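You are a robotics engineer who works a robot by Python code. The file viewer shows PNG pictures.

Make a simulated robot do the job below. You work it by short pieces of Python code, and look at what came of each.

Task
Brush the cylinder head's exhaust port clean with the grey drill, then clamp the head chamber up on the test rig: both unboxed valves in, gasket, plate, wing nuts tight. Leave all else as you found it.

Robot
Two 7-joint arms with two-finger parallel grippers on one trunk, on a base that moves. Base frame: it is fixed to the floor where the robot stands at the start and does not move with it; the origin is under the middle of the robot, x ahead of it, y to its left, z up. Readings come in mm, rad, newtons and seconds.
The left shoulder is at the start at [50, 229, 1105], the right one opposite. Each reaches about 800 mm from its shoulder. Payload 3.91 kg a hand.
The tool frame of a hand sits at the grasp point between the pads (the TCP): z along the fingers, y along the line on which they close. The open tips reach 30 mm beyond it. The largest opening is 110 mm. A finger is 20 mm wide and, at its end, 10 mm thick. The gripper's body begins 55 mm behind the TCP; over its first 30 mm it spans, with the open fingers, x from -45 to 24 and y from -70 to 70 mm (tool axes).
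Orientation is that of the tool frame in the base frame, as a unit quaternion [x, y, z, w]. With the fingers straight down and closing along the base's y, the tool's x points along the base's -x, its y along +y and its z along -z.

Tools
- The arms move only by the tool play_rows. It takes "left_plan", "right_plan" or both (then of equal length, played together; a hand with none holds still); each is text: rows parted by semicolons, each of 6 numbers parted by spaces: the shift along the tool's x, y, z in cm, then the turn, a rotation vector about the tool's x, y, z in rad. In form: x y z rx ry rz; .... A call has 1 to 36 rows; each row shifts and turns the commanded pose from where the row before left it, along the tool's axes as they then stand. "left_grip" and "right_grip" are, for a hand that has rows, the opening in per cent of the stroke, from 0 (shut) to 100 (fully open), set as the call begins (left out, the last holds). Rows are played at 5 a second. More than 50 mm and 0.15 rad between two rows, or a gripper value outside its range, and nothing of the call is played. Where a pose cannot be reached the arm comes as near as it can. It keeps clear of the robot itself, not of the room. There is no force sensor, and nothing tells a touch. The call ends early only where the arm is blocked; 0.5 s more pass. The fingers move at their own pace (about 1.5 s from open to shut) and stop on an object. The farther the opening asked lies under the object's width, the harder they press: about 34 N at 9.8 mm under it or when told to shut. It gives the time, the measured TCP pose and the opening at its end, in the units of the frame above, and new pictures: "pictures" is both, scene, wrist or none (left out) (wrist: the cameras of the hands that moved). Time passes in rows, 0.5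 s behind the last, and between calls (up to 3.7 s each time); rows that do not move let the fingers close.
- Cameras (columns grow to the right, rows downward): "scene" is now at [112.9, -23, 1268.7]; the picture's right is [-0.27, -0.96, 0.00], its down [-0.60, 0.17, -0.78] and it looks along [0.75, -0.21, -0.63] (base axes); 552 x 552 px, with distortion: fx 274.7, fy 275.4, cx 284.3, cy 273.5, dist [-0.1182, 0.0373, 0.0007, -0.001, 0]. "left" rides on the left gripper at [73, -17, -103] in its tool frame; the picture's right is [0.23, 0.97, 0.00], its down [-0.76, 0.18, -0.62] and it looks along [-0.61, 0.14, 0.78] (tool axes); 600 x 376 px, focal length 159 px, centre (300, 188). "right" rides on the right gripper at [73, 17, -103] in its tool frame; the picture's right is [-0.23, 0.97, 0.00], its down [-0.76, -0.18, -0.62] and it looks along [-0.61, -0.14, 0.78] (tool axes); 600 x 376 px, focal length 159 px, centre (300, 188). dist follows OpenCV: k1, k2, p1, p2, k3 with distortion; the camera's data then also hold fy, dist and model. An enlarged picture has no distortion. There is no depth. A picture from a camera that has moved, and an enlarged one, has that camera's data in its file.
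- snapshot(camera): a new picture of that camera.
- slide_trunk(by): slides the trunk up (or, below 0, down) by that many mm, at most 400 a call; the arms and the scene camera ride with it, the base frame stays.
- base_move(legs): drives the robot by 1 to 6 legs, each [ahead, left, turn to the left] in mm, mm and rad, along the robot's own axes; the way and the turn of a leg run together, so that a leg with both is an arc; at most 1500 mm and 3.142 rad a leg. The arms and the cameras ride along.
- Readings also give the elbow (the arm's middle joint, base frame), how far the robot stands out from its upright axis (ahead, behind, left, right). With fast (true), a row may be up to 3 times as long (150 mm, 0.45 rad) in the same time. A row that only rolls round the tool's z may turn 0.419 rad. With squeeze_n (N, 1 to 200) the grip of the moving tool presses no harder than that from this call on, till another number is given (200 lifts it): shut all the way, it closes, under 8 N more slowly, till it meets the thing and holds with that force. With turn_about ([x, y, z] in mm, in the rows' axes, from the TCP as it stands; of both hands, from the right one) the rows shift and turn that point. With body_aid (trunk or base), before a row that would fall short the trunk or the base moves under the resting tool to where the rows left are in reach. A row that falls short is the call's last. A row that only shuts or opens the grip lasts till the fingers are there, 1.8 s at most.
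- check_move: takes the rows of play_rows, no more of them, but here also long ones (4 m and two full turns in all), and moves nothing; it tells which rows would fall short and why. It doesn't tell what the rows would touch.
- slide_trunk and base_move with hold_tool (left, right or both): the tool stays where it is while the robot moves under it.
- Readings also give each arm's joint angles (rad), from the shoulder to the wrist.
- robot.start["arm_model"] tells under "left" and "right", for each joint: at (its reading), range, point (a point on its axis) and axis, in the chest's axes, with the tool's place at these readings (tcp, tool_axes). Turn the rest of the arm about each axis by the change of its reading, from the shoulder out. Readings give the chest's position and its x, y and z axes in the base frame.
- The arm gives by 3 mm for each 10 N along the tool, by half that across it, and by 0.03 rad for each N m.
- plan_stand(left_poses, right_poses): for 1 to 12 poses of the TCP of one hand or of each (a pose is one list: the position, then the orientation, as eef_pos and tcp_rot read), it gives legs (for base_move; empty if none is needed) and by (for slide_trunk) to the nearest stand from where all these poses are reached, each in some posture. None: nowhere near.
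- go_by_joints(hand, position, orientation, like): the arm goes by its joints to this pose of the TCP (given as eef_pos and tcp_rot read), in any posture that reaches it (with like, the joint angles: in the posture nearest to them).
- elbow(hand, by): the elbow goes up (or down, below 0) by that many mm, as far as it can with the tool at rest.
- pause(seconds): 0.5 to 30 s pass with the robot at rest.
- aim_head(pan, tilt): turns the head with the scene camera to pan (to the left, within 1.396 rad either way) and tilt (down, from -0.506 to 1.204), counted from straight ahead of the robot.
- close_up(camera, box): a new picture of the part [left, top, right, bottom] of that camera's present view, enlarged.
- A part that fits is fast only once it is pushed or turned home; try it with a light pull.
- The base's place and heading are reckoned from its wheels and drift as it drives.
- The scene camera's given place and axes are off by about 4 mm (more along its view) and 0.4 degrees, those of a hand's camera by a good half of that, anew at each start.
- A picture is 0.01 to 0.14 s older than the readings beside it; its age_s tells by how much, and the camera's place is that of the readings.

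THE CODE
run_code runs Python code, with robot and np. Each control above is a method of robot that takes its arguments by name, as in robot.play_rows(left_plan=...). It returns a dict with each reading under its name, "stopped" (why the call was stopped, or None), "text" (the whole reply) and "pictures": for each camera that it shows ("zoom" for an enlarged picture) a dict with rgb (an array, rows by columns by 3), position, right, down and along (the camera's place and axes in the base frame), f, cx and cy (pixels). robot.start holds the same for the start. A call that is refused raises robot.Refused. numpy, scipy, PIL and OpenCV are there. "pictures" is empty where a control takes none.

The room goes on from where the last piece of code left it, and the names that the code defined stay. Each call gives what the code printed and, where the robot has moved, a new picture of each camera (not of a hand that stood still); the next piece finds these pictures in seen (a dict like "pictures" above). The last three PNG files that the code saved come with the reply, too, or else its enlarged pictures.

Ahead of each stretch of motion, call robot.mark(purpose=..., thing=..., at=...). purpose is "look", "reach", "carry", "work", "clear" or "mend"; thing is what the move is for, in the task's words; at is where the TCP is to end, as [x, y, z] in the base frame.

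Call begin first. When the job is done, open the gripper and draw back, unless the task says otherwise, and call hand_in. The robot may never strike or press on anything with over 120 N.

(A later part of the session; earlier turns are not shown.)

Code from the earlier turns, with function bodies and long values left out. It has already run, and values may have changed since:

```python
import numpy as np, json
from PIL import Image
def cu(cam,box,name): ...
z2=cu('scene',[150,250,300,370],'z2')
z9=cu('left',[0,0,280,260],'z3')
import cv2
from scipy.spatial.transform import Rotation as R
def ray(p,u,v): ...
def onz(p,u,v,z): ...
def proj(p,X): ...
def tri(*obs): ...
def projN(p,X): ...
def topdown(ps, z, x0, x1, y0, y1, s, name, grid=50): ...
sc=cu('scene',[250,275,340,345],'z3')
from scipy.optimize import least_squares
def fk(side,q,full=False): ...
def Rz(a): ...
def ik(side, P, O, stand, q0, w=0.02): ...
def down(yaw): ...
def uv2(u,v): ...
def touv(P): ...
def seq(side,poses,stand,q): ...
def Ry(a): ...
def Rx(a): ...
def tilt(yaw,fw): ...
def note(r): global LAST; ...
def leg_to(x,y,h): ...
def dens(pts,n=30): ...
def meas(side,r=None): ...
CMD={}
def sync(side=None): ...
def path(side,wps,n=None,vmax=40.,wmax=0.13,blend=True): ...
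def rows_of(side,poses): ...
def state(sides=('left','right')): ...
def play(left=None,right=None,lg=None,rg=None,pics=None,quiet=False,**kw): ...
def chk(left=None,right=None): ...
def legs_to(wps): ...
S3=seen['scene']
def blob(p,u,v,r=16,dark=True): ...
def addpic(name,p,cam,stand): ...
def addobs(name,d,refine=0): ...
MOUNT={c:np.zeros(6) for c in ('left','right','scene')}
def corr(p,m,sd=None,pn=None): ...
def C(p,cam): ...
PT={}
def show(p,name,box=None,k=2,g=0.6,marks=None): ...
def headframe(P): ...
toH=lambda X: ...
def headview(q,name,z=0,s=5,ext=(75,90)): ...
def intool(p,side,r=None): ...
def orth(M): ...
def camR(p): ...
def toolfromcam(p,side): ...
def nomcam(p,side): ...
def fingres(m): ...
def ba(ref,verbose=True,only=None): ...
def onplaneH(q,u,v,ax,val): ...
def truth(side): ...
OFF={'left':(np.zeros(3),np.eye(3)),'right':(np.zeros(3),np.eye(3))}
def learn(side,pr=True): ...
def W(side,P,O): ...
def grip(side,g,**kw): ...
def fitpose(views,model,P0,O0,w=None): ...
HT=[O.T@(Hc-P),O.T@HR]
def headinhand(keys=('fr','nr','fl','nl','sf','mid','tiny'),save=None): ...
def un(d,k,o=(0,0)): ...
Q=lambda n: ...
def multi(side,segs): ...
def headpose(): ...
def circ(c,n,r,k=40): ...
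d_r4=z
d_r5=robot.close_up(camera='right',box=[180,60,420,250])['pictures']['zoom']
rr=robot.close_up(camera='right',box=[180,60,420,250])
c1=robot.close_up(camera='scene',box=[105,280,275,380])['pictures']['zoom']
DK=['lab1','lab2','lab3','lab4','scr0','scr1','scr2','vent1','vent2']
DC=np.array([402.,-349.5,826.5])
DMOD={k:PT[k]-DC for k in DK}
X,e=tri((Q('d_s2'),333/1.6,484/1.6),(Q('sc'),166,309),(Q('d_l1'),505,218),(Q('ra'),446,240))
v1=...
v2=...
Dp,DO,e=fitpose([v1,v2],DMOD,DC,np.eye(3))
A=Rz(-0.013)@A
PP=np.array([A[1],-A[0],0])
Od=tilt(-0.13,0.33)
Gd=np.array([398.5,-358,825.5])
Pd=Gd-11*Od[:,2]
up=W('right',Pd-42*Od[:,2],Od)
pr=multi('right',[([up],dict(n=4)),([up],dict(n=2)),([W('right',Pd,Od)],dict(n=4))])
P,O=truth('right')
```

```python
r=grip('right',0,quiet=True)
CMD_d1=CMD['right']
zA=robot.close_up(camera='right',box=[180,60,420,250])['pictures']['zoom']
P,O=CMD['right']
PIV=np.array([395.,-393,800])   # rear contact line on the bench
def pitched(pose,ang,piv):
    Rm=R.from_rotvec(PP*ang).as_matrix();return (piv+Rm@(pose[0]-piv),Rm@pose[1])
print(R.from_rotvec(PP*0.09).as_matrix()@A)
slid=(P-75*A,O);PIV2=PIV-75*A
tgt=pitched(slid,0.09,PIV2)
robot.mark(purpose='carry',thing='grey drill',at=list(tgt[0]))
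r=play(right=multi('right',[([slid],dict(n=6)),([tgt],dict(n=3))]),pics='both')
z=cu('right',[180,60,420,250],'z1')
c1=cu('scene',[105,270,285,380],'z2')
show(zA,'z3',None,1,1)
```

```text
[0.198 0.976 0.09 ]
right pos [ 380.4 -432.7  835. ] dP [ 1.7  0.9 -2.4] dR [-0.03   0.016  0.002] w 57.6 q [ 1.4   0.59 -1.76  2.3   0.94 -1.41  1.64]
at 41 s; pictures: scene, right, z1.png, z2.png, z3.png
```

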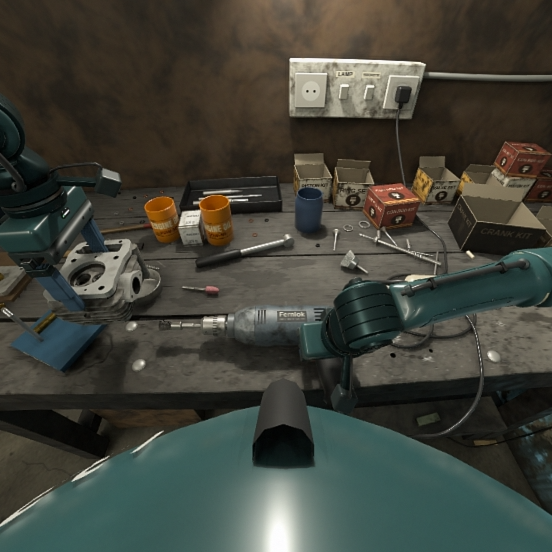

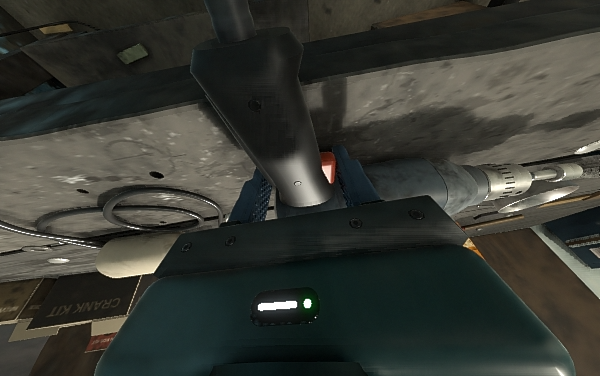

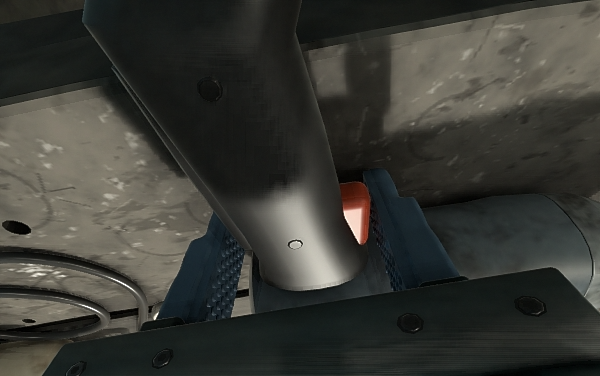

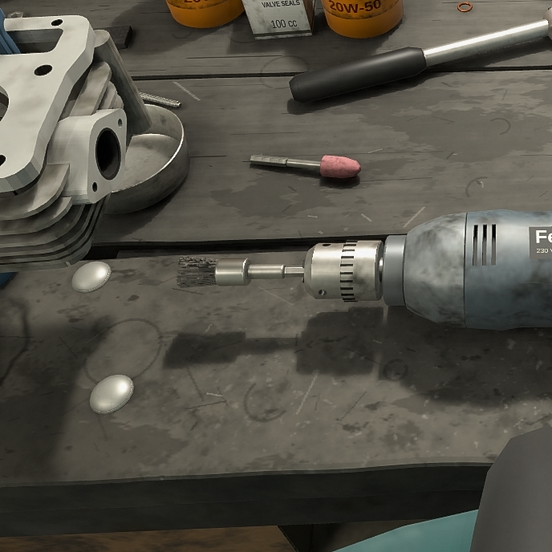

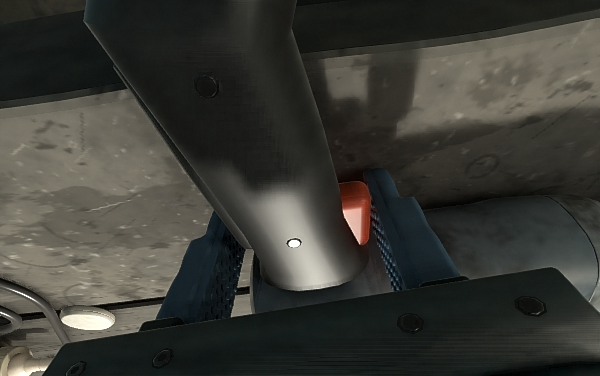

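```python
b_s=cu('scene',[150,290,240,350],'z1')
b_r=cu('right',[480,135,600,210],'z2')
b_l=cu('left',[250,0,400,94],'z3')
```

```text
at 44 s; pictures: z1.png, z2.png, z3.png
```

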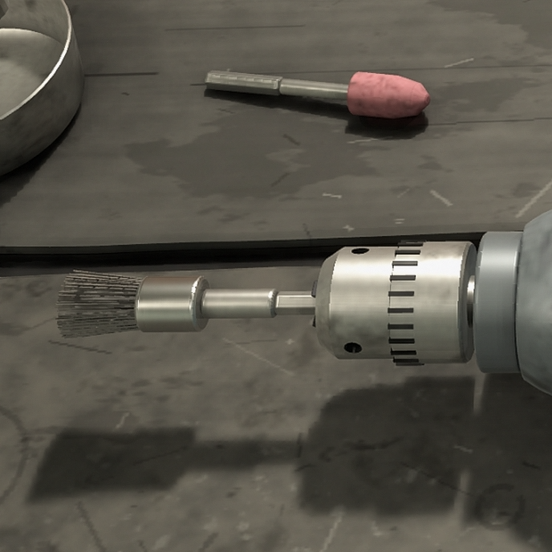

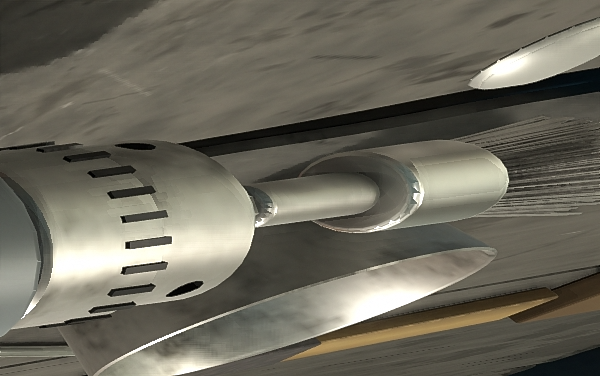

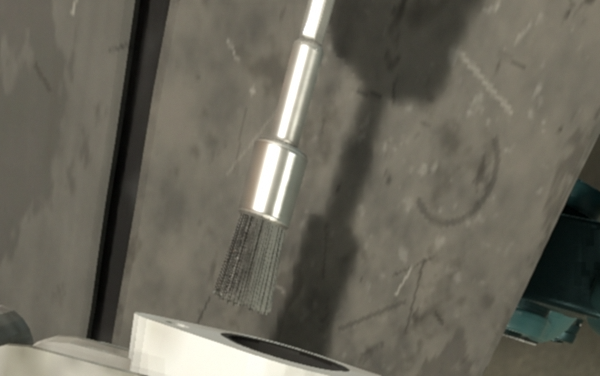

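```python
qs,qr,ql=C(b_s,'scene'),C(b_r,'right'),C(b_l,'left')
B={}
for k,s_,l_,r_ in [('step',(273,302),(311,42),(255,205)),('fb',(200,304),(282,148),(361,190)),('ff',(143,304),(265,216),(455,178)),('tip',(66,303),(244,301),None)]:
    o=[(qs,*s_),(ql,*l_)]+([(qr,*r_)] if r_ else []);B[k],e=tri(*o);print(k,B[k],e,tri(*o[:2]),tri(o[1],o[2]) if r_ else '')
def plane(q,a,b):
    o,d1=ray(q,*a);_,d2=ray(q,*b);n=np.cross(d1,d2);return n/np.linalg.norm(n)
n1=plane(qs,(66,303),(500,302));n2=plane(ql,(244,301),(322,5));n3=plane(qr,(455,178),(120,233))
for a_,b_ in [(n1,n2),(n2,n3)]:
    d=np.cross(a_,b_);d/=np.linalg.norm(d);print(d*np.sign(d[1]))
print(truth('right'))
```

```text
step [ 486.748 -220.068  840.653] [0.6, 1.8, 1.6] (array([ 487.3  , -220.569,  841.031]), [1.1, 1.1]) (array([ 486.522, -220.463,  840.447]), [1.7, 1.7])
fb [ 492.311 -198.566  840.77 ] [0.5, 1.5, 1.1] (array([ 492.789, -198.919,  840.672]), [1.0, 1.0]) (array([ 492.241, -198.92 ,  840.715]), [1.3, 1.3])
ff [ 495.725 -182.394  842.129] [0.7, 1.9, 1.5] (array([ 496.31 , -182.859,  842.301]), [1.2, 1.2]) (array([ 495.525, -182.883,  841.936]), [1.6, 1.6])
tip [ 501.239 -161.012  844.482] [1.2, 1.2] (array([ 501.239, -161.012,  844.482]), [1.2, 1.2]) 
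[0.233 0.971 0.057]
[0.23  0.973 0.01 ]
(array([ 379.388, -432.917,  835.645]), array([[-0.936,  0.129,  0.327],
       [ 0.142,  0.99 ,  0.016],
       [-0.321,  0.062, -0.945]]))
at 46 s; pictures: none, as the robot has not moved
```

```python
b_s2=robot.close_up(camera='scene',box=[150,290,240,350])['pictures']['zoom']
b_r2=robot.close_up(camera='right',box=[480,135,600,210])['pictures']['zoom']
show(C(c1,'scene'),'z1',[160,220,400,320],3,1,[B['fb'],B['ff'],B['step'],B['tip']])
show(C(b_s2,'scene'),'z2',[30,230,400,380],2,1,[B['fb'],B['ff'],B['step'],B['tip']])
Image.fromarray(np.concatenate([b_r['rgb'][100:300],b_r2['rgb'][100:300]],0)).save('z3.png')
```

```text
at 48 s; pictures: z1.png, z2.png, z3.png
```

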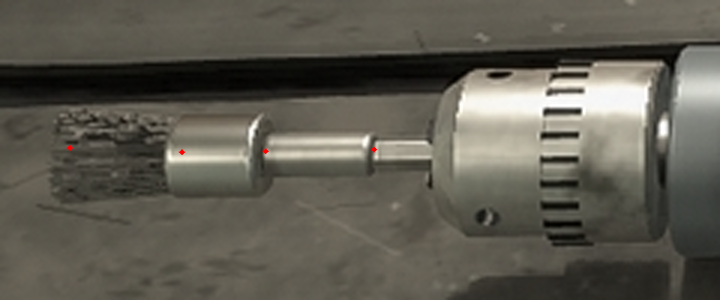

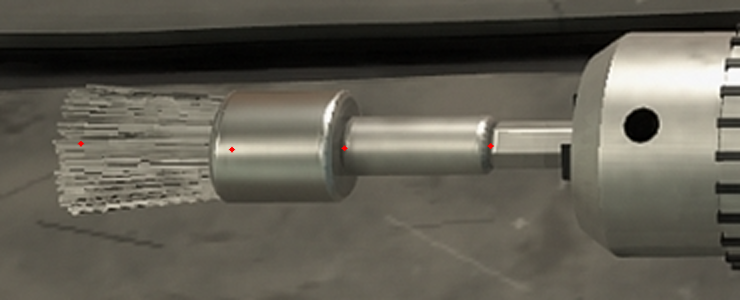

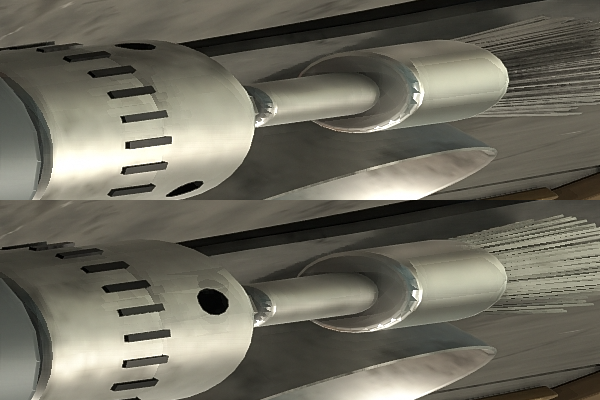

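```python
def fitcircle(views,c0,r0,n=(0,0,1)):
    def f(x):
        out=[]
        for q,pts in views:
            for uv in pts: X=onz(q,*uv,x[2]);out.append(np.hypot(*(X[:2]-x[:2]))-x[3])
        return out
    s=least_squares(f,np.r_[c0,r0]);return s.x,np.abs(s.fun).max()
addpic('z2_',z2,'scene',0)
print('dish',fitcircle([(C(z2,'scene'),[(478,155),(420,122),(356,175),(415,201),(460,185)]),(Q('d_s2'),[(165/1.6,90/1.6),(290/1.6,172/1.6),(470/1.6,118/1.6),(556/1.6,20/1.6)]),(C(z9,'left'),[(367,255),(352,242),(358,288)])],[640,-116,828],45))
def rotabout(pose,rv,piv):
    Rm=R.from_rotvec(rv).as_matrix();return (piv+Rm@(pose[0]-piv),Rm@pose[1])
Gp=np.array([384.,-433,826])
t1=rotabout(CMD['right'],PP*0.065,PIV2);t2=rotabout(t1,[0,0,0.08],Gp)
a3=np.array([0.232,0.972,0.045]);tip=B['tip']-[0,0,1]
def mv(X): return rotabout(rotabout((X,np.eye(3)),PP*0.065,PIV2),[0,0,0.08],Gp)[0]
tipn=mv(tip);a3n=mv(tip+a3)-tipn;a3n/=np.linalg.norm(a3n);print(tipn,a3n)
PORT=np.array([63,0,-31.5])
def head_on(tip,a,gap,dy=0,dz=0):
    ex=-a;ey=np.cross([0,0,1],ex);ey/=np.linalg.norm(ey);ez=np.cross(ex,ey);Oh=np.c_[ex,ey,ez]
    Ph=tip+gap*a+dy*ey+dz*ez-Oh@PORT
    O=Oh@HT[1].T;return Ph-O@HT[0],O,Ph,Oh
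Pt,Ot,Ph,Oh=head_on(tipn,a3n,14)
for c in [(52,80,-78.5),(-52,80,-78.5),(-63,30,-78.5),(63,0,-78.5),(52,-50,-78.5)]: print((Ph+Oh@c).round())
pl=path('left',[W('left',Pt+[0,3,45],Ot),W('left',Pt,Ot)],n=8)
pr=path('right',[t2],n=4)
chk(left=pl,right=pr)
```

```text
dish (array([ 637.572, -107.597,  828.639,   45.551]), np.float64(4.742513446109747))
[ 478.708 -155.995  864.402] [0.153 0.982 0.11 ]
[ 562. -139.  820.]
[578. -37. 832.]
[531. -18. 833.]
[ 482. -137.  819.]
[ 434. -119.  820.]
every row is in reach
at 50 s; pictures: scene
```

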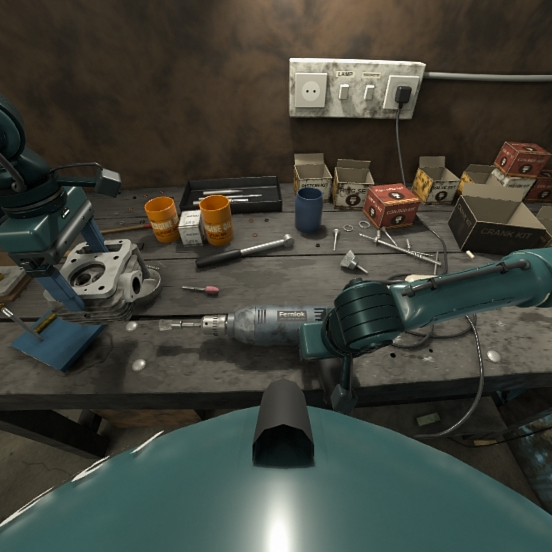

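```python
robot.mark(purpose='carry',thing="cylinder head's exhaust port",at=list(Pt))
r=play(left=pl,right=pr,pics='both')
b_s=cu('scene',[125,280,215,350],'z1')
b_r=cu('right',[480,125,600,200],'z2')
b_l=cu('left',[230,0,410,113],'z3')
headinhand();hp,hO=headpose();print(hp+hO@PORT,hO[:,0])
```

```text
left pos [488.5 -85.7 917.1] dP [-0.2  1.6 -0.7] dR [-0.001  0.005 -0.004] w 91.9 q [ 1.43  1.22 -1.43  2.22 -1.65  1.71 -0.47]
right pos [ 380.1 -438.3  837.8] dP [ 1.6 -1.8 -1.6] dR [-0.019  0.005 -0.008] w 56.9 q [ 1.38  0.68 -1.76  2.32  0.92 -1.29  1.55]
head in tool [-0.42 -0.02 13.68] [-0.002 -0.002 -0.002] rms 0.09
[ 480.682 -142.354  865.535] [-0.158 -0.981 -0.112]
at 54 s; pictures: scene, right, left, z1.png, z2.png, z3.png
```

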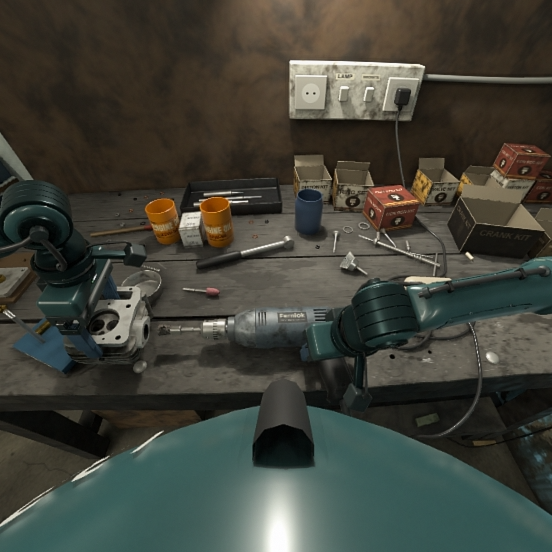

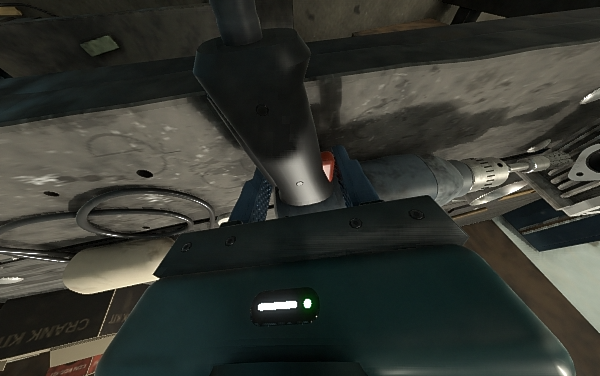

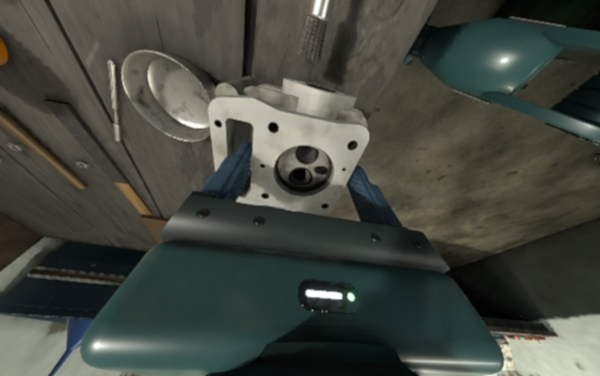

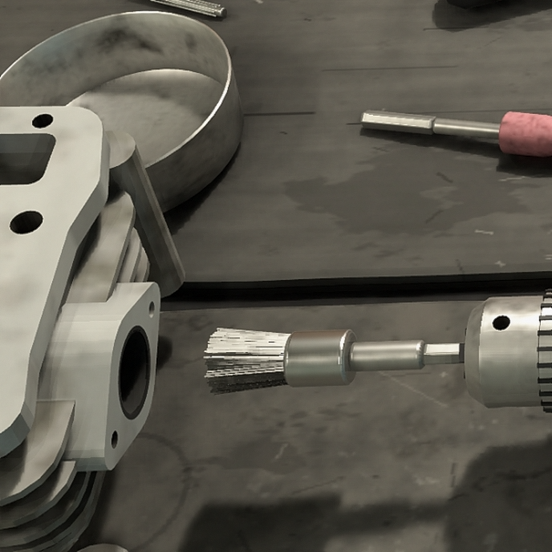

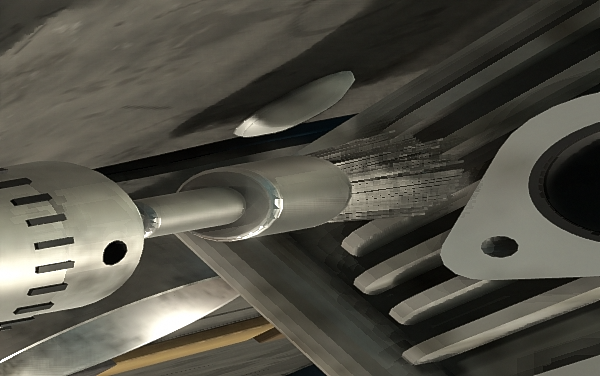

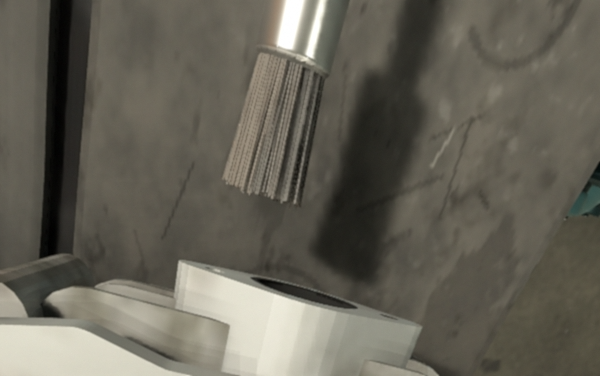

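```python
FH={'h1':np.array([63,22.2,-31.6]),'h2':np.array([63,-22.2,-31.6])}
def anchored(q,hp,hO,pairs):
    """shift principal point so that known head points match"""
    d=np.mean([np.array(uv)-proj(q,hp+hO@X) for X,uv in pairs],0);q=dict(q);q['cx']+=d[0];q['cy']+=d[1];print('anchor',d.round(1));return q
qs=anchored(C(b_s,'scene'),hp,hO,[(FH['h1'],(152,309)),(FH['h2'],(115,439))])
qr=anchored(C(b_r,'right'),hp,hO,[(FH['h1'],(499,247))])
Pl,Ol=hp-hO@HT[1].T@HT[0],hO@HT[1].T
ql=C(b_l,'left')
tH=lambda X:hO.T@(X-hp)-PORT
for k,s_,l_,r_ in [('step',(421,353),None,(145,216)),('fb',(346,357),None,(230,205)),('ff',(289,359),(293,62),(305,191)),('tip',(210,361),(263,193),(425,175))]:
    o=[(qs,*s_),(qr,*r_)]+([(ql,*l_)] if l_ else []);B[k],e=tri(*o);print(k,B[k].round(1),tH(B[k]).round(1),e, tH(tri(o[0],o[2])[0]).round(1) if l_ else '')
n1=plane(qs,(210,361),(545,351));n2=plane(ql,(263,193),(309,3));n3=plane(qr,(305,191),(20,240))
for a_,b_ in [(n1,n2),(n2,n3),(n1,n3)]:
    d=np.cross(a_,b_);d/=np.linalg.norm(d);print(d*np.sign(d[1]))
```

```text
anchor [-3.4  3. ]
anchor [ 4.8 -3.9]
step [ 479.2 -218.5  843.6] [ 77.4  10.6 -13.3] [1.0, 1.0] 
fb [ 484.5 -196.7  844.4] [ 55.1  12.4 -15. ] [0.0, 0.0] 
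ff [ 487.5 -180.2  845.6] [ 38.2  12.8 -15.7] [0.2, 0.4, 0.4] [ 38.3  12.9 -15.5]
tip [ 491.  -157.6  848.9] [ 15.2  12.6 -15. ] [0.2, 1.4, 1.3] [ 15.4  13.5 -15.9]
[0.204 0.978 0.053]
[0.204 0.978 0.053]
[0.204 0.978 0.054]
at 54 s; pictures: none, as the robot has not moved
```

```python
TR=dict(s=(b_s,qs,(346,357),[280,322,430,392],'scene',[125,280,215,350]),r=(b_r,qr,(230,205),[170,150,345,250],'right',[480,125,600,200]))
def gray(p): return cv2.GaussianBlur(cv2.cvtColor(np.ascontiguousarray(p['rgb']),cv2.COLOR_RGB2GRAY),(0,0),1.2)
def track():
    o=[];pics={}
    for k,(p0,q0,uv,tb,cam,box) in TR.items():
        p=robot.close_up(camera=cam,box=box)['pictures']['zoom']
        m=cv2.matchTemplate(gray(p),gray(p0)[tb[1]:tb[3],tb[0]:tb[2]],cv2.TM_CCOEFF_NORMED);_,sc_,_,loc=cv2.minMaxLoc(m)
        q=C(p,cam);q['cx']+=q0['cx']-p0['cx'];q['cy']+=q0['cy']-p0['cy']
        w=(uv[0]+loc[0]-tb[0],uv[1]+loc[1]-tb[1]);o.append((q,*w));pics[k]=q;print(k,round(sc_,2),w,end='; ')
    X,e=tri(*o);print(X.round(1),e);return X,pics
Gp=np.array([384.,-437,829])
def axis_from(fb):
    # the axis passes a fixed point over the drill's rear contact
    a=fb-REAR;return a/np.linalg.norm(a)
a3=np.array([0.204,0.978,0.053]);REAR=B['fb']-275*a3;print(REAR)
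fb,_=track()
t1=rotabout(CMD['right'],PP*0.06,PIV2+[0,0,15])
tipn=fb+40*a3+[0,0,8];a3n=axis_from(fb+[0,0,7])
learn('left')
Pt,Ot,Ph,Oh=head_on(tipn,a3n,9,dz=3)
r=play(left=path('left',[W('left',Pt,Ot)],n=4),right=path('right',[t1],n=4))
fb,pp=track();a3=axis_from(fb);hp,hO=headpose();tH=lambda X:hO.T@(X-hp)-PORT
print('tip',fb+40*a3,tH(fb+40*a3),a3)
show(pp['s'],'z1',None,1,1,[fb,fb+40*a3,hp+hO@FH['h1'],hp+hO@FH['h2']]);show(pp['r'],'z2',None,1,1,[fb,fb+40*a3,hp+hO@FH['h1']])
b_l=robot.close_up(camera='left',box=[230,0,410,113])['pictures']['zoom'];show(C(b_l,'left'),'z3',None,1,1,[fb+17*a3,fb+40*a3])
```

```text
[ 428.381 -465.641  829.865]
s 0.9 (346, 357); r 0.99 (229, 205); [ 484.5 -196.6  844.4] [0.1, 0.1]
left true [489.79 -85.95 917.47] cmd-true [-1.09 -1.37  0.28] [ 0.002 -0.004  0.003]
left pos [505.4 -91.1 907.8] dP [ 0.   1.6 -0.7] dR [0.    0.    0.004] w 91.9 q [ 1.41  1.2  -1.43  2.16 -1.67  1.66 -0.55]
right pos [ 380.  -438.7  840.6] dP [ 1.8 -0.7 -0.5] dR [-0.029  0.004  0.003] w 57.5 q [ 1.37  0.73 -1.75  2.34  0.91 -1.23  1.52]
s 0.93 (342, 360); r 0.74 (193, 164); [ 481.  -196.3  848.3] [0.0, 0.0]
tip [ 488.66  -157.137  850.951] [ 9.656 -4.066 -6.472] [0.191 0.979 0.067]
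at 59 s; pictures: scene, right, left, z1.png, z2.png, z3.png
```

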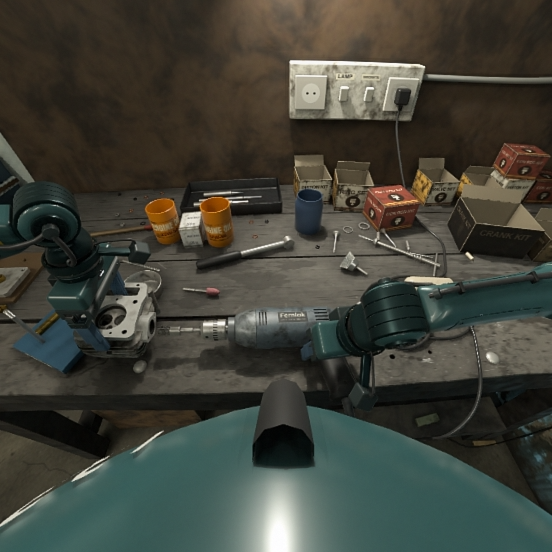

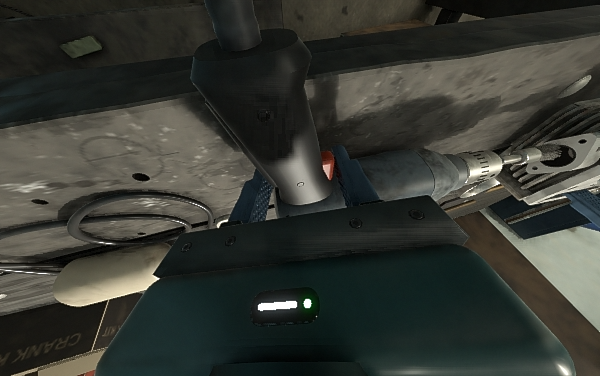

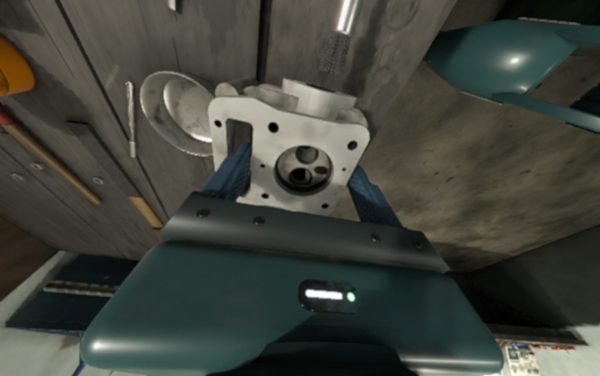

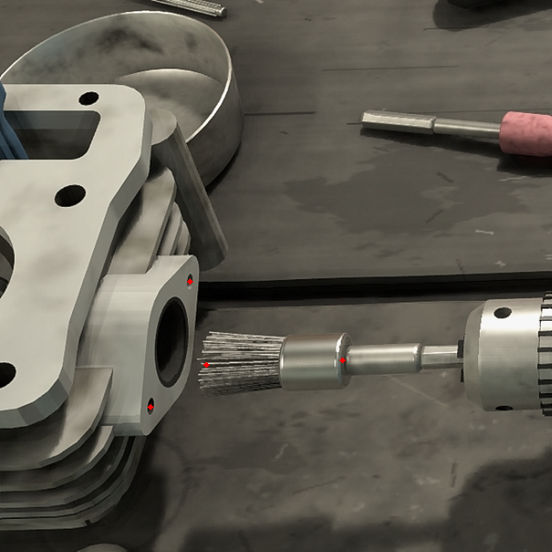

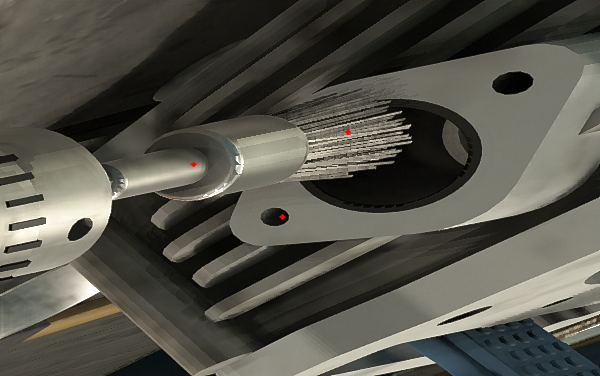

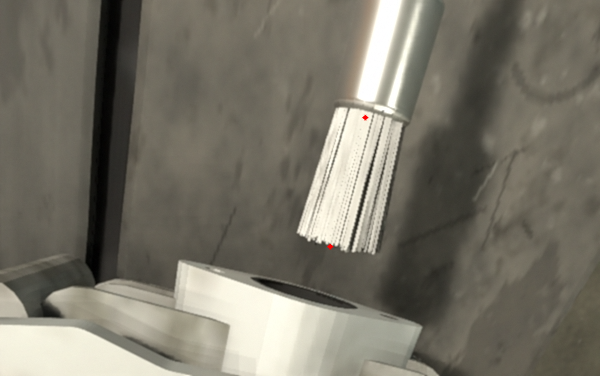

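```python
fb,pp=track();a3=axis_from(fb)
tipn=fb+40*a3+[-1.3,0.3,0.8];print(tipn,a3)
learn('left')
def hd(depth,dy=0,dz=0):
    P,O,_,_=head_on(tipn,a3,-depth,dy,dz+1.0);return W('left',P,O)
pl=multi('left',[([hd(-6)],dict(n=2)),([hd(-5)],dict(n=1)),([hd(30)],dict(n=7))])
robot.mark(purpose='work',thing="cylinder head's exhaust port",at=list(pl[-1][0]))
r=play(left=pl)
state(['right'])
hp,hO=headpose();print('mouth',hp+hO@PORT,'depth',(tipn-hp-hO@PORT)@a3)
z=cu('scene',[140,280,230,350],'z1');z=cu('right',[460,115,580,190],'z2');z=cu('left',[230,0,410,113],'z3')
headinhand()
```

```text
s 0.9 (342, 361); r 0.74 (191, 164); [ 480.9 -196.4  848.2] [0.3, 0.3]
[ 487.191 -156.899  851.682] [0.191 0.979 0.067]
left true [505.97 -91.61 908.5 ] cmd-true [-0.61 -1.05 -0.02] [-0.002  0.001 -0.002]
left pos [ 491.9 -129.7  900.6] dP [-0.3 -0.7  0.7] dR [0.001 0.    0.002] w 91.9 q [ 1.39  1.09 -1.43  2.18 -1.68  1.66 -0.42]
right pos [ 379.9 -438.7  840.6] dP [ 1.7 -0.7 -0.5] dR [-0.027  0.004  0.003] w 57.5 q [ 1.37  0.73 -1.75  2.34  0.9  -1.23  1.52]
mouth [ 481.372 -187.875  850.62 ] depth 31.51794115122121
head in tool [-0.43 -0.02 13.68] [-0.001 -0.004 -0.002] rms 0.07
at 65 s; pictures: scene, left, z1.png, z2.png, z3.png
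```

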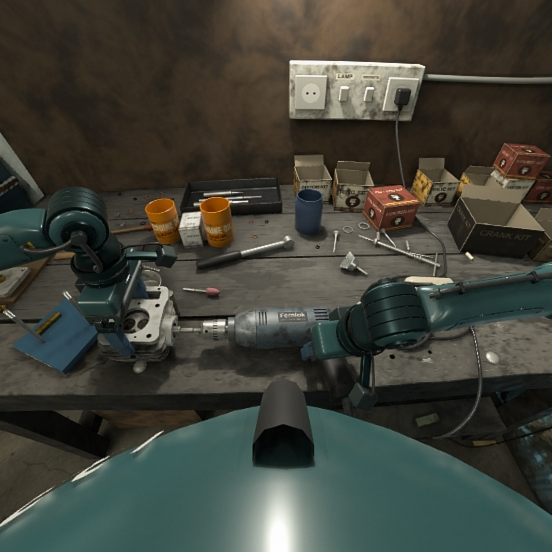

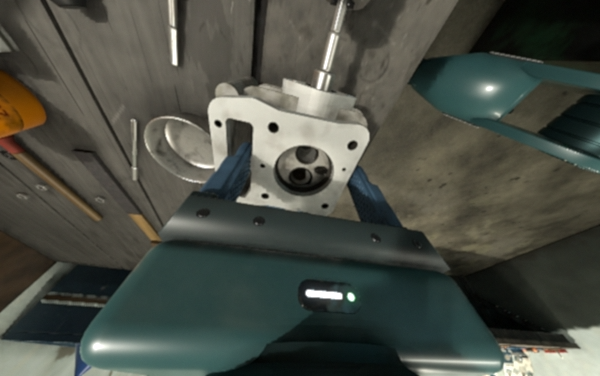

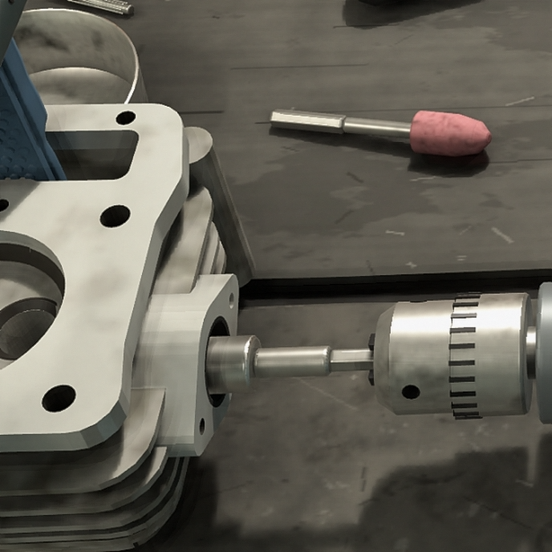

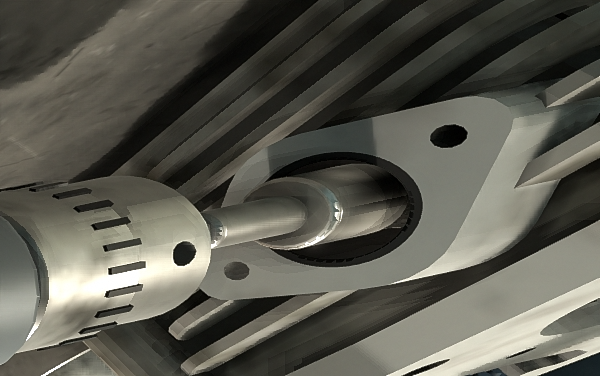

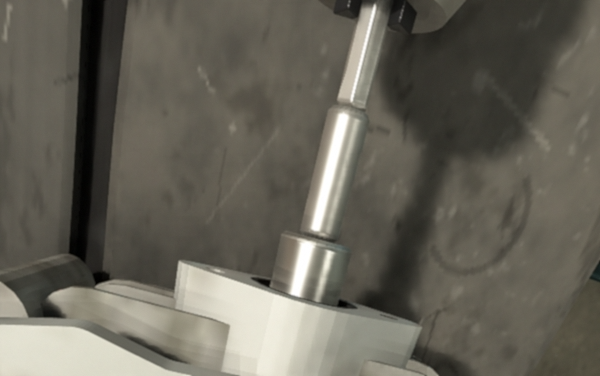

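```python
learn('left')
def strokes(n=36,per=12,lo=7,hi=37,rad=2.0,ph=0.):
    out=[]
    for i in range(1,n+1):
        d=(hi+lo)/2+(hi-lo)/2*np.cos(2*np.pi*i/per-0.9);a=2*np.pi*i/7.2+ph;rr=rad*min(1,i/3)
        out.append(hd(d,rr*np.cos(a),rr*np.sin(a)-0.3))
    return out
robot.mark(purpose='work',thing="cylinder head's exhaust port",at=list(hd(30)[0]))
r=play(left=strokes())
r=play(left=path('left',[hd(38)],n=2))
hp,hO=headpose();print('depth',(tipn-hp-hO@PORT)@a3);state(['right'])
zz=robot.close_up(camera='left',box=[230,0,410,113])['pictures']['zoom']
r=play(left=path('left',[hd(-9)],n=8))
z=cu('scene',[125,280,215,350],'z1');z=robot.close_up(camera='right',box=[520,125,600,185])['pictures']['zoom'];show(z,'z2',None,1.4,0.6);show(zz,'z3',None,1,1)
```

```text
left true [ 492.72 -129.22  899.76] cmd-true [-0.55  0.19  0.15] [-0.    -0.001 -0.002]
left pos [ 491.8 -130.2  900.7] dP [-2.2 -0.8  1. ] dR [0.002 0.001 0.002] w 91.9 q [ 1.35  1.09 -1.4   2.18 -1.7   1.66 -0.42]
left pos [ 490.  -135.6  901. ] dP [-0.7  0.   1.4] dR [0.002 0.001 0.002] w 91.9 q [ 1.35  1.07 -1.4   2.18 -1.7   1.67 -0.39]
depth 37.421640522070284
right pos [ 379.6 -438.7  840.6] dP [ 1.4 -0.7 -0.5] dR [-0.027  0.002  0.001] w 57.5 q [ 1.36  0.73 -1.76  2.33  0.89 -1.22  1.52]
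left pos [498.3 -91.9 904. ] dP [-1.4 -2.3  1.3] dR [-0.015  0.003 -0.014] w 91.6 q [ 1.33  1.22 -1.38  2.18 -1.68  1.63 -0.56]
at 79 s; pictures: scene, left, z1.png, z2.png, z3.png
```

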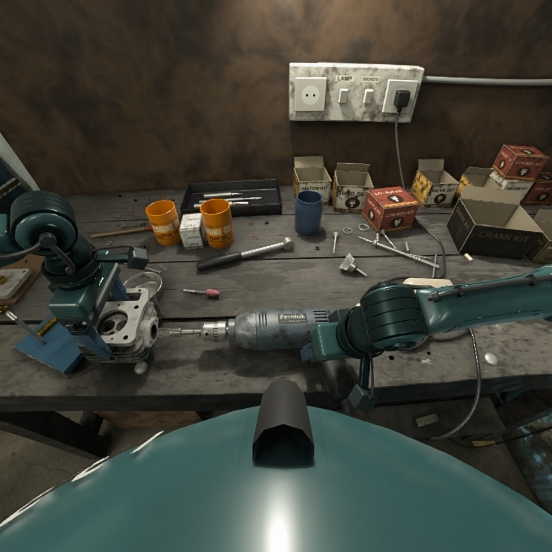

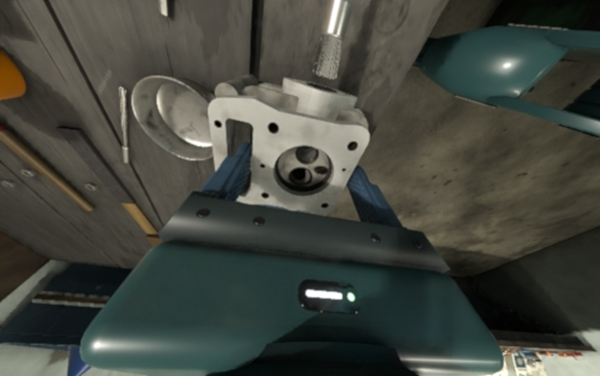

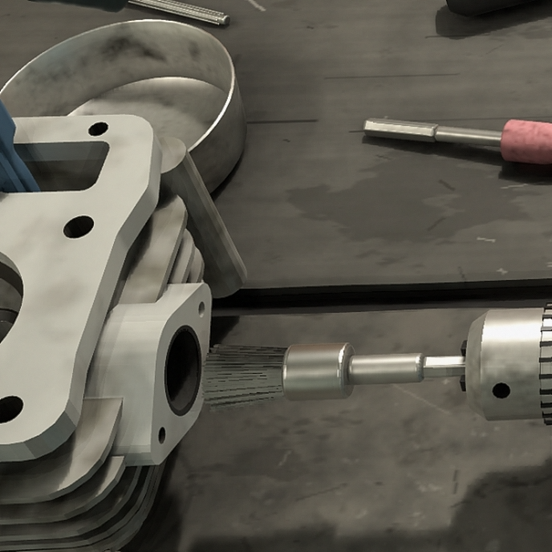

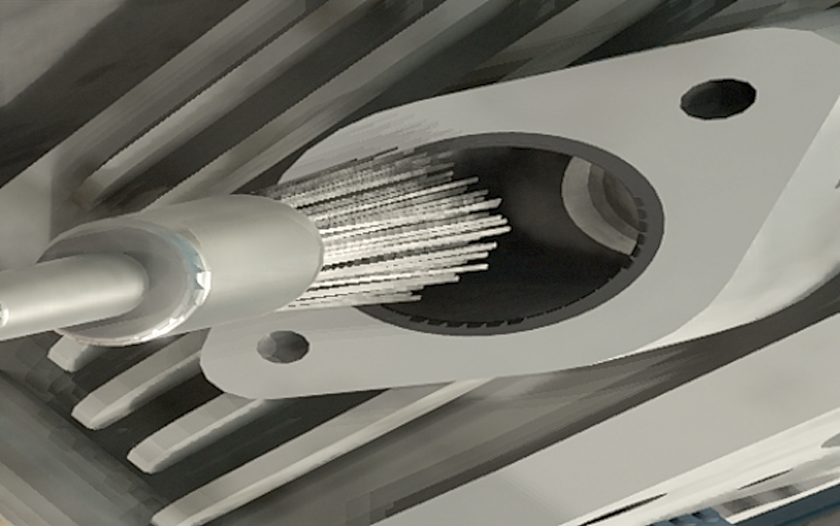

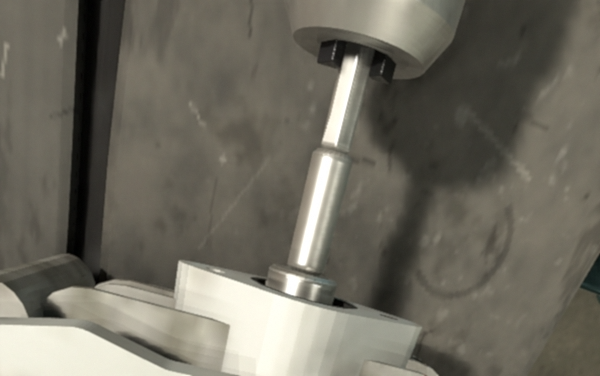

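```python
pa=robot.close_up(camera='right',box=[520,125,600,185])['pictures']['zoom']
pb=robot.close_up(camera='right',box=[480,125,600,200])['pictures']['zoom']
rg1=robot.close_up(camera='scene',box=[0,280,110,390])['pictures']['zoom']
chb=robot.close_up(camera='left',box=[272,140,336,200])['pictures']['zoom']
robot.mark(purpose='mend',thing="cylinder head's exhaust port",at=list(hd(2)[0]))
r=play(left=path('left',[hd(2)],n=2))
Image.fromarray(np.concatenate([(np.clip((x['rgb'][20:260,250:600]/255.)**0.5*255,0,255)).astype(np.uint8) for x in (pp['r'],pb)],0)).resize((700,960),Image.BICUBIC).save('z1.png')
print(pp['r']['rgb'][170:185,380:420].mean((0,1)),pp['r']['rgb'][100:115,520:540].mean((0,1)))
show(rg1,'z2',None,1.3,1);show(chb,'z3',None,1.5,0.6)
headinhand()
```

```text
left pos [498.1 -99.2 901.2] dP [ 0.5  1.2 -0.8] dR [-0.001  0.002  0.002] w 92.0 q [ 1.32  1.18 -1.34  2.18 -1.69  1.67 -0.51]
[11.11  10.682  8.722] [122.573 122.463 111.34 ]
head in tool [-0.65 -0.03 13.9 ] [-0.002  0.021  0.   ] rms 0.08
at 84 s; pictures: scene, left, z1.png, z2.png, z3.png
```

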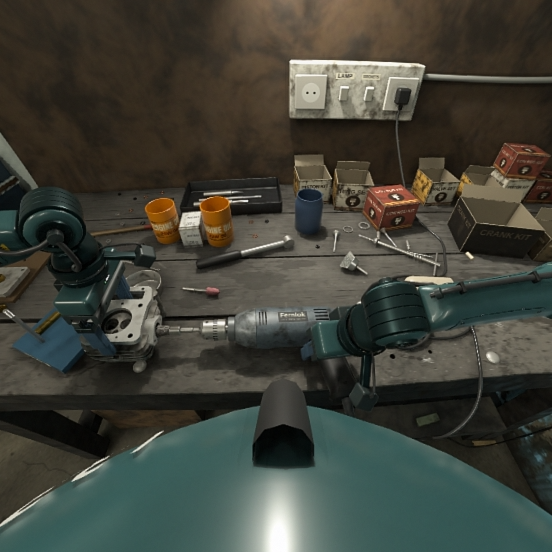

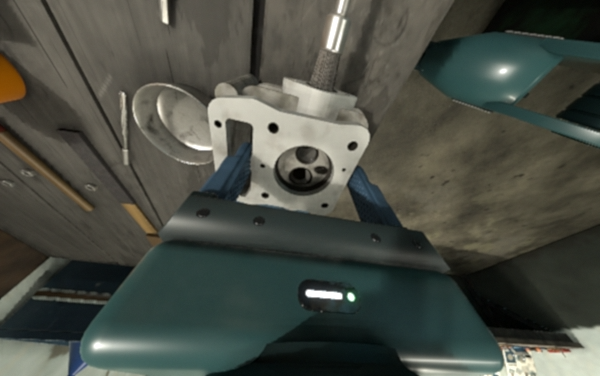

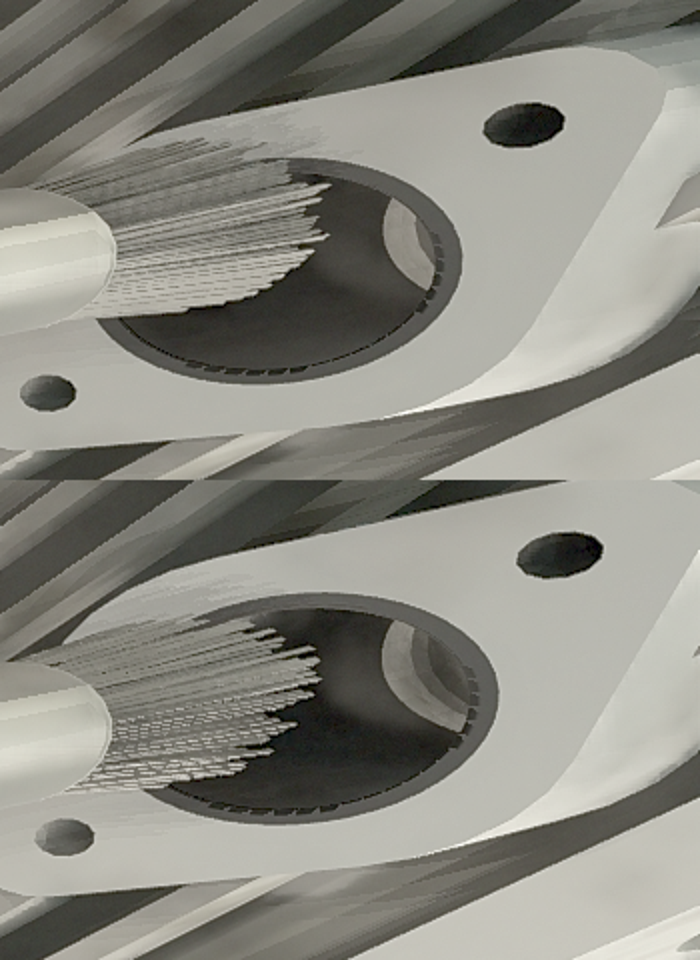

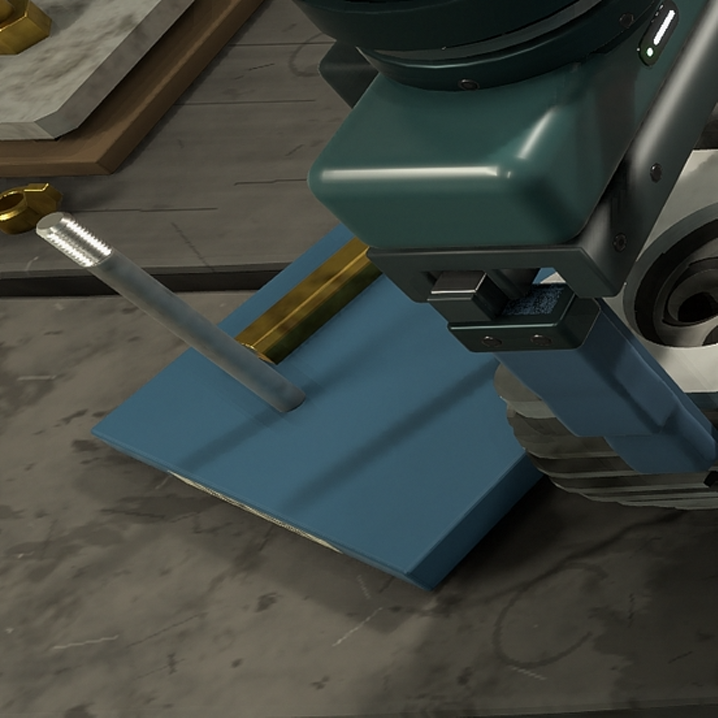

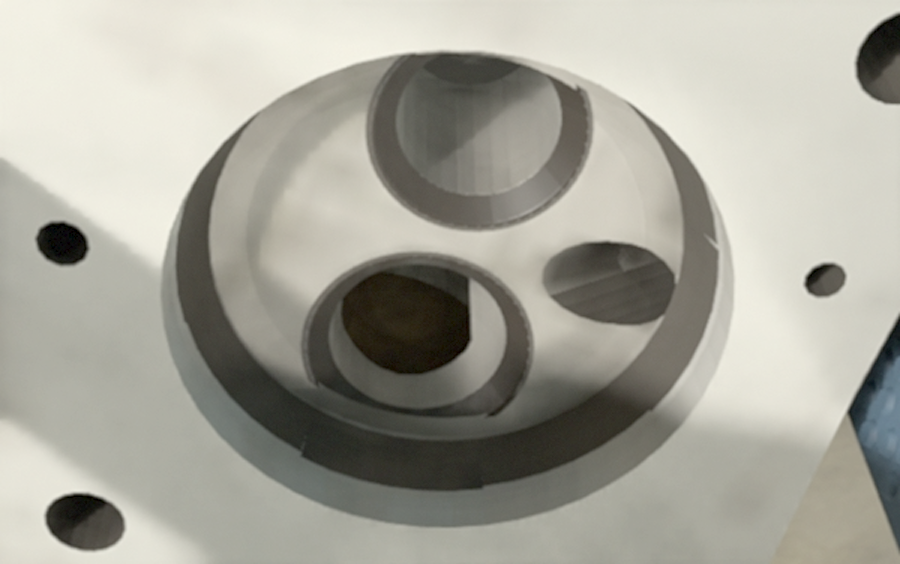

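```python
learn('left')
def strokes2(n=36,per=18,lo=10,hi=36,ry=6.,zc=2.5,rz=5.,ph=0.,op=6.0):
    out=[]
    for i in range(1,n+1):
        d=(hi+lo)/2-(hi-lo)/2*np.cos(2*np.pi*i/per);a=2*np.pi*i/op+ph;k=min(1,i/4)
        out.append(hd(d,k*ry*np.cos(a),k*(zc+rz*np.sin(a))))
    return out
robot.mark(purpose='work',thing="cylinder head's exhaust port",at=list(hd(30)[0]))
r=play(left=strokes2(n=27,per=18,op=7.0))
state(['right'])
w1=robot.close_up(camera='right',box=[480,125,600,200])['pictures']['zoom']
r=play(left=path('left',[hd(20),hd(-2)],n=6))
state(['right'])
pb2=robot.close_up(camera='right',box=[520,125,600,185])['pictures']['zoom'];show(pb2,'z2',None,1.4,0.6);show(w1,'z3',None,1,0.7)
z=cu('scene',[125,280,215,350],'z1')
```

```text
left true [ 496.9  -100.24  900.64] cmd-true [ 0.68 -0.11  1.32] [-0.    -0.002 -0.002]
left pos [ 495.7 -134.7  898.8] dP [-0.2  0.5 -0.8] dR [-0.003  0.004  0.001] w 92.0 q [ 1.33  1.05 -1.36  2.16 -1.71  1.71 -0.4 ]
right pos [ 379.1 -438.8  840.6] dP [ 0.9 -0.8 -0.5] dR [-0.019  0.004  0.005] w 57.5 q [ 1.36  0.74 -1.75  2.34  0.91 -1.22  1.52]
left pos [498.  -96.5 903.8] dP [-1.5  0.8  0.2] dR [ 0.     0.006 -0.   ] w 92.0 q [ 1.32  1.18 -1.34  2.17 -1.7   1.7  -0.51]
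right pos [ 379.1 -438.8  840.6] dP [ 0.9 -0.8 -0.5] dR [-0.019  0.004  0.005] w 57.5 q [ 1.36  0.74 -1.75  2.34  0.91 -1.22  1.52]
at 94 s; pictures: scene, left, z2.png, z3.png, z1.png
```

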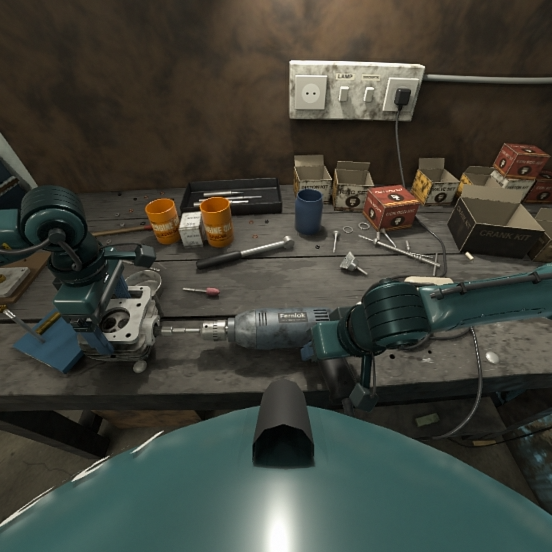

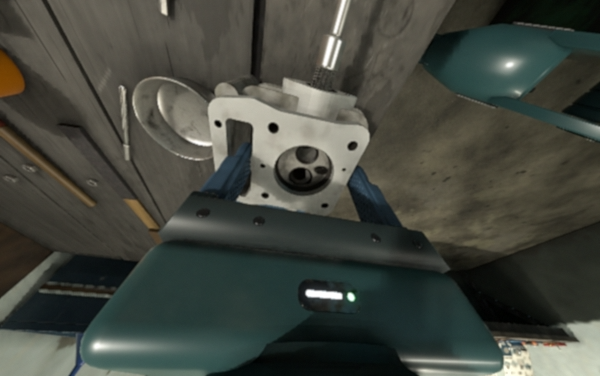

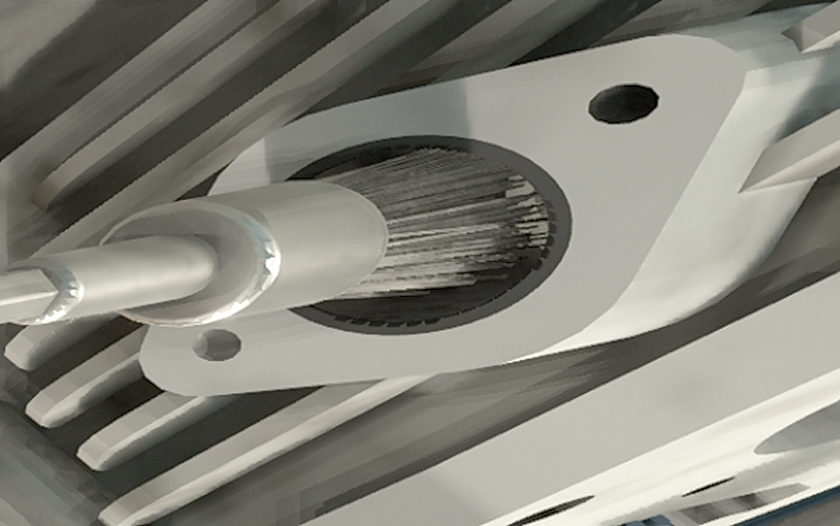

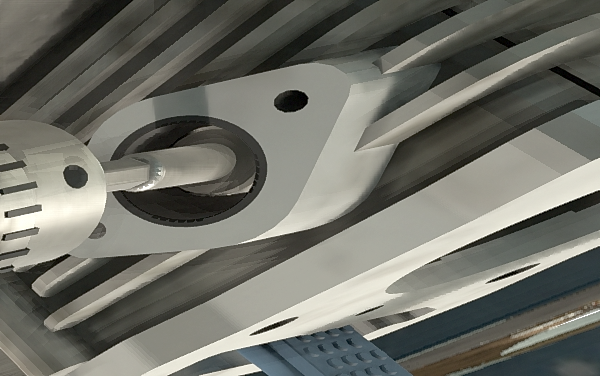

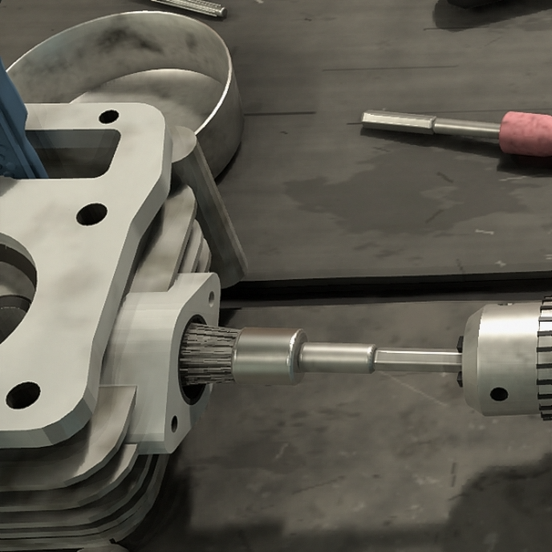

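```python
k1=cu('scene',[165,305,220,350],'z1')
k2=robot.close_up(camera='right',box=[480,135,560,185])['pictures']['zoom'];show(k2,'z2',None,1.4,0.7)
show(sc,'z3',[130,80,500,400],2.5,0.8)
```

```text
at 97 s; pictures: z1.png, z2.png, z3.png
```

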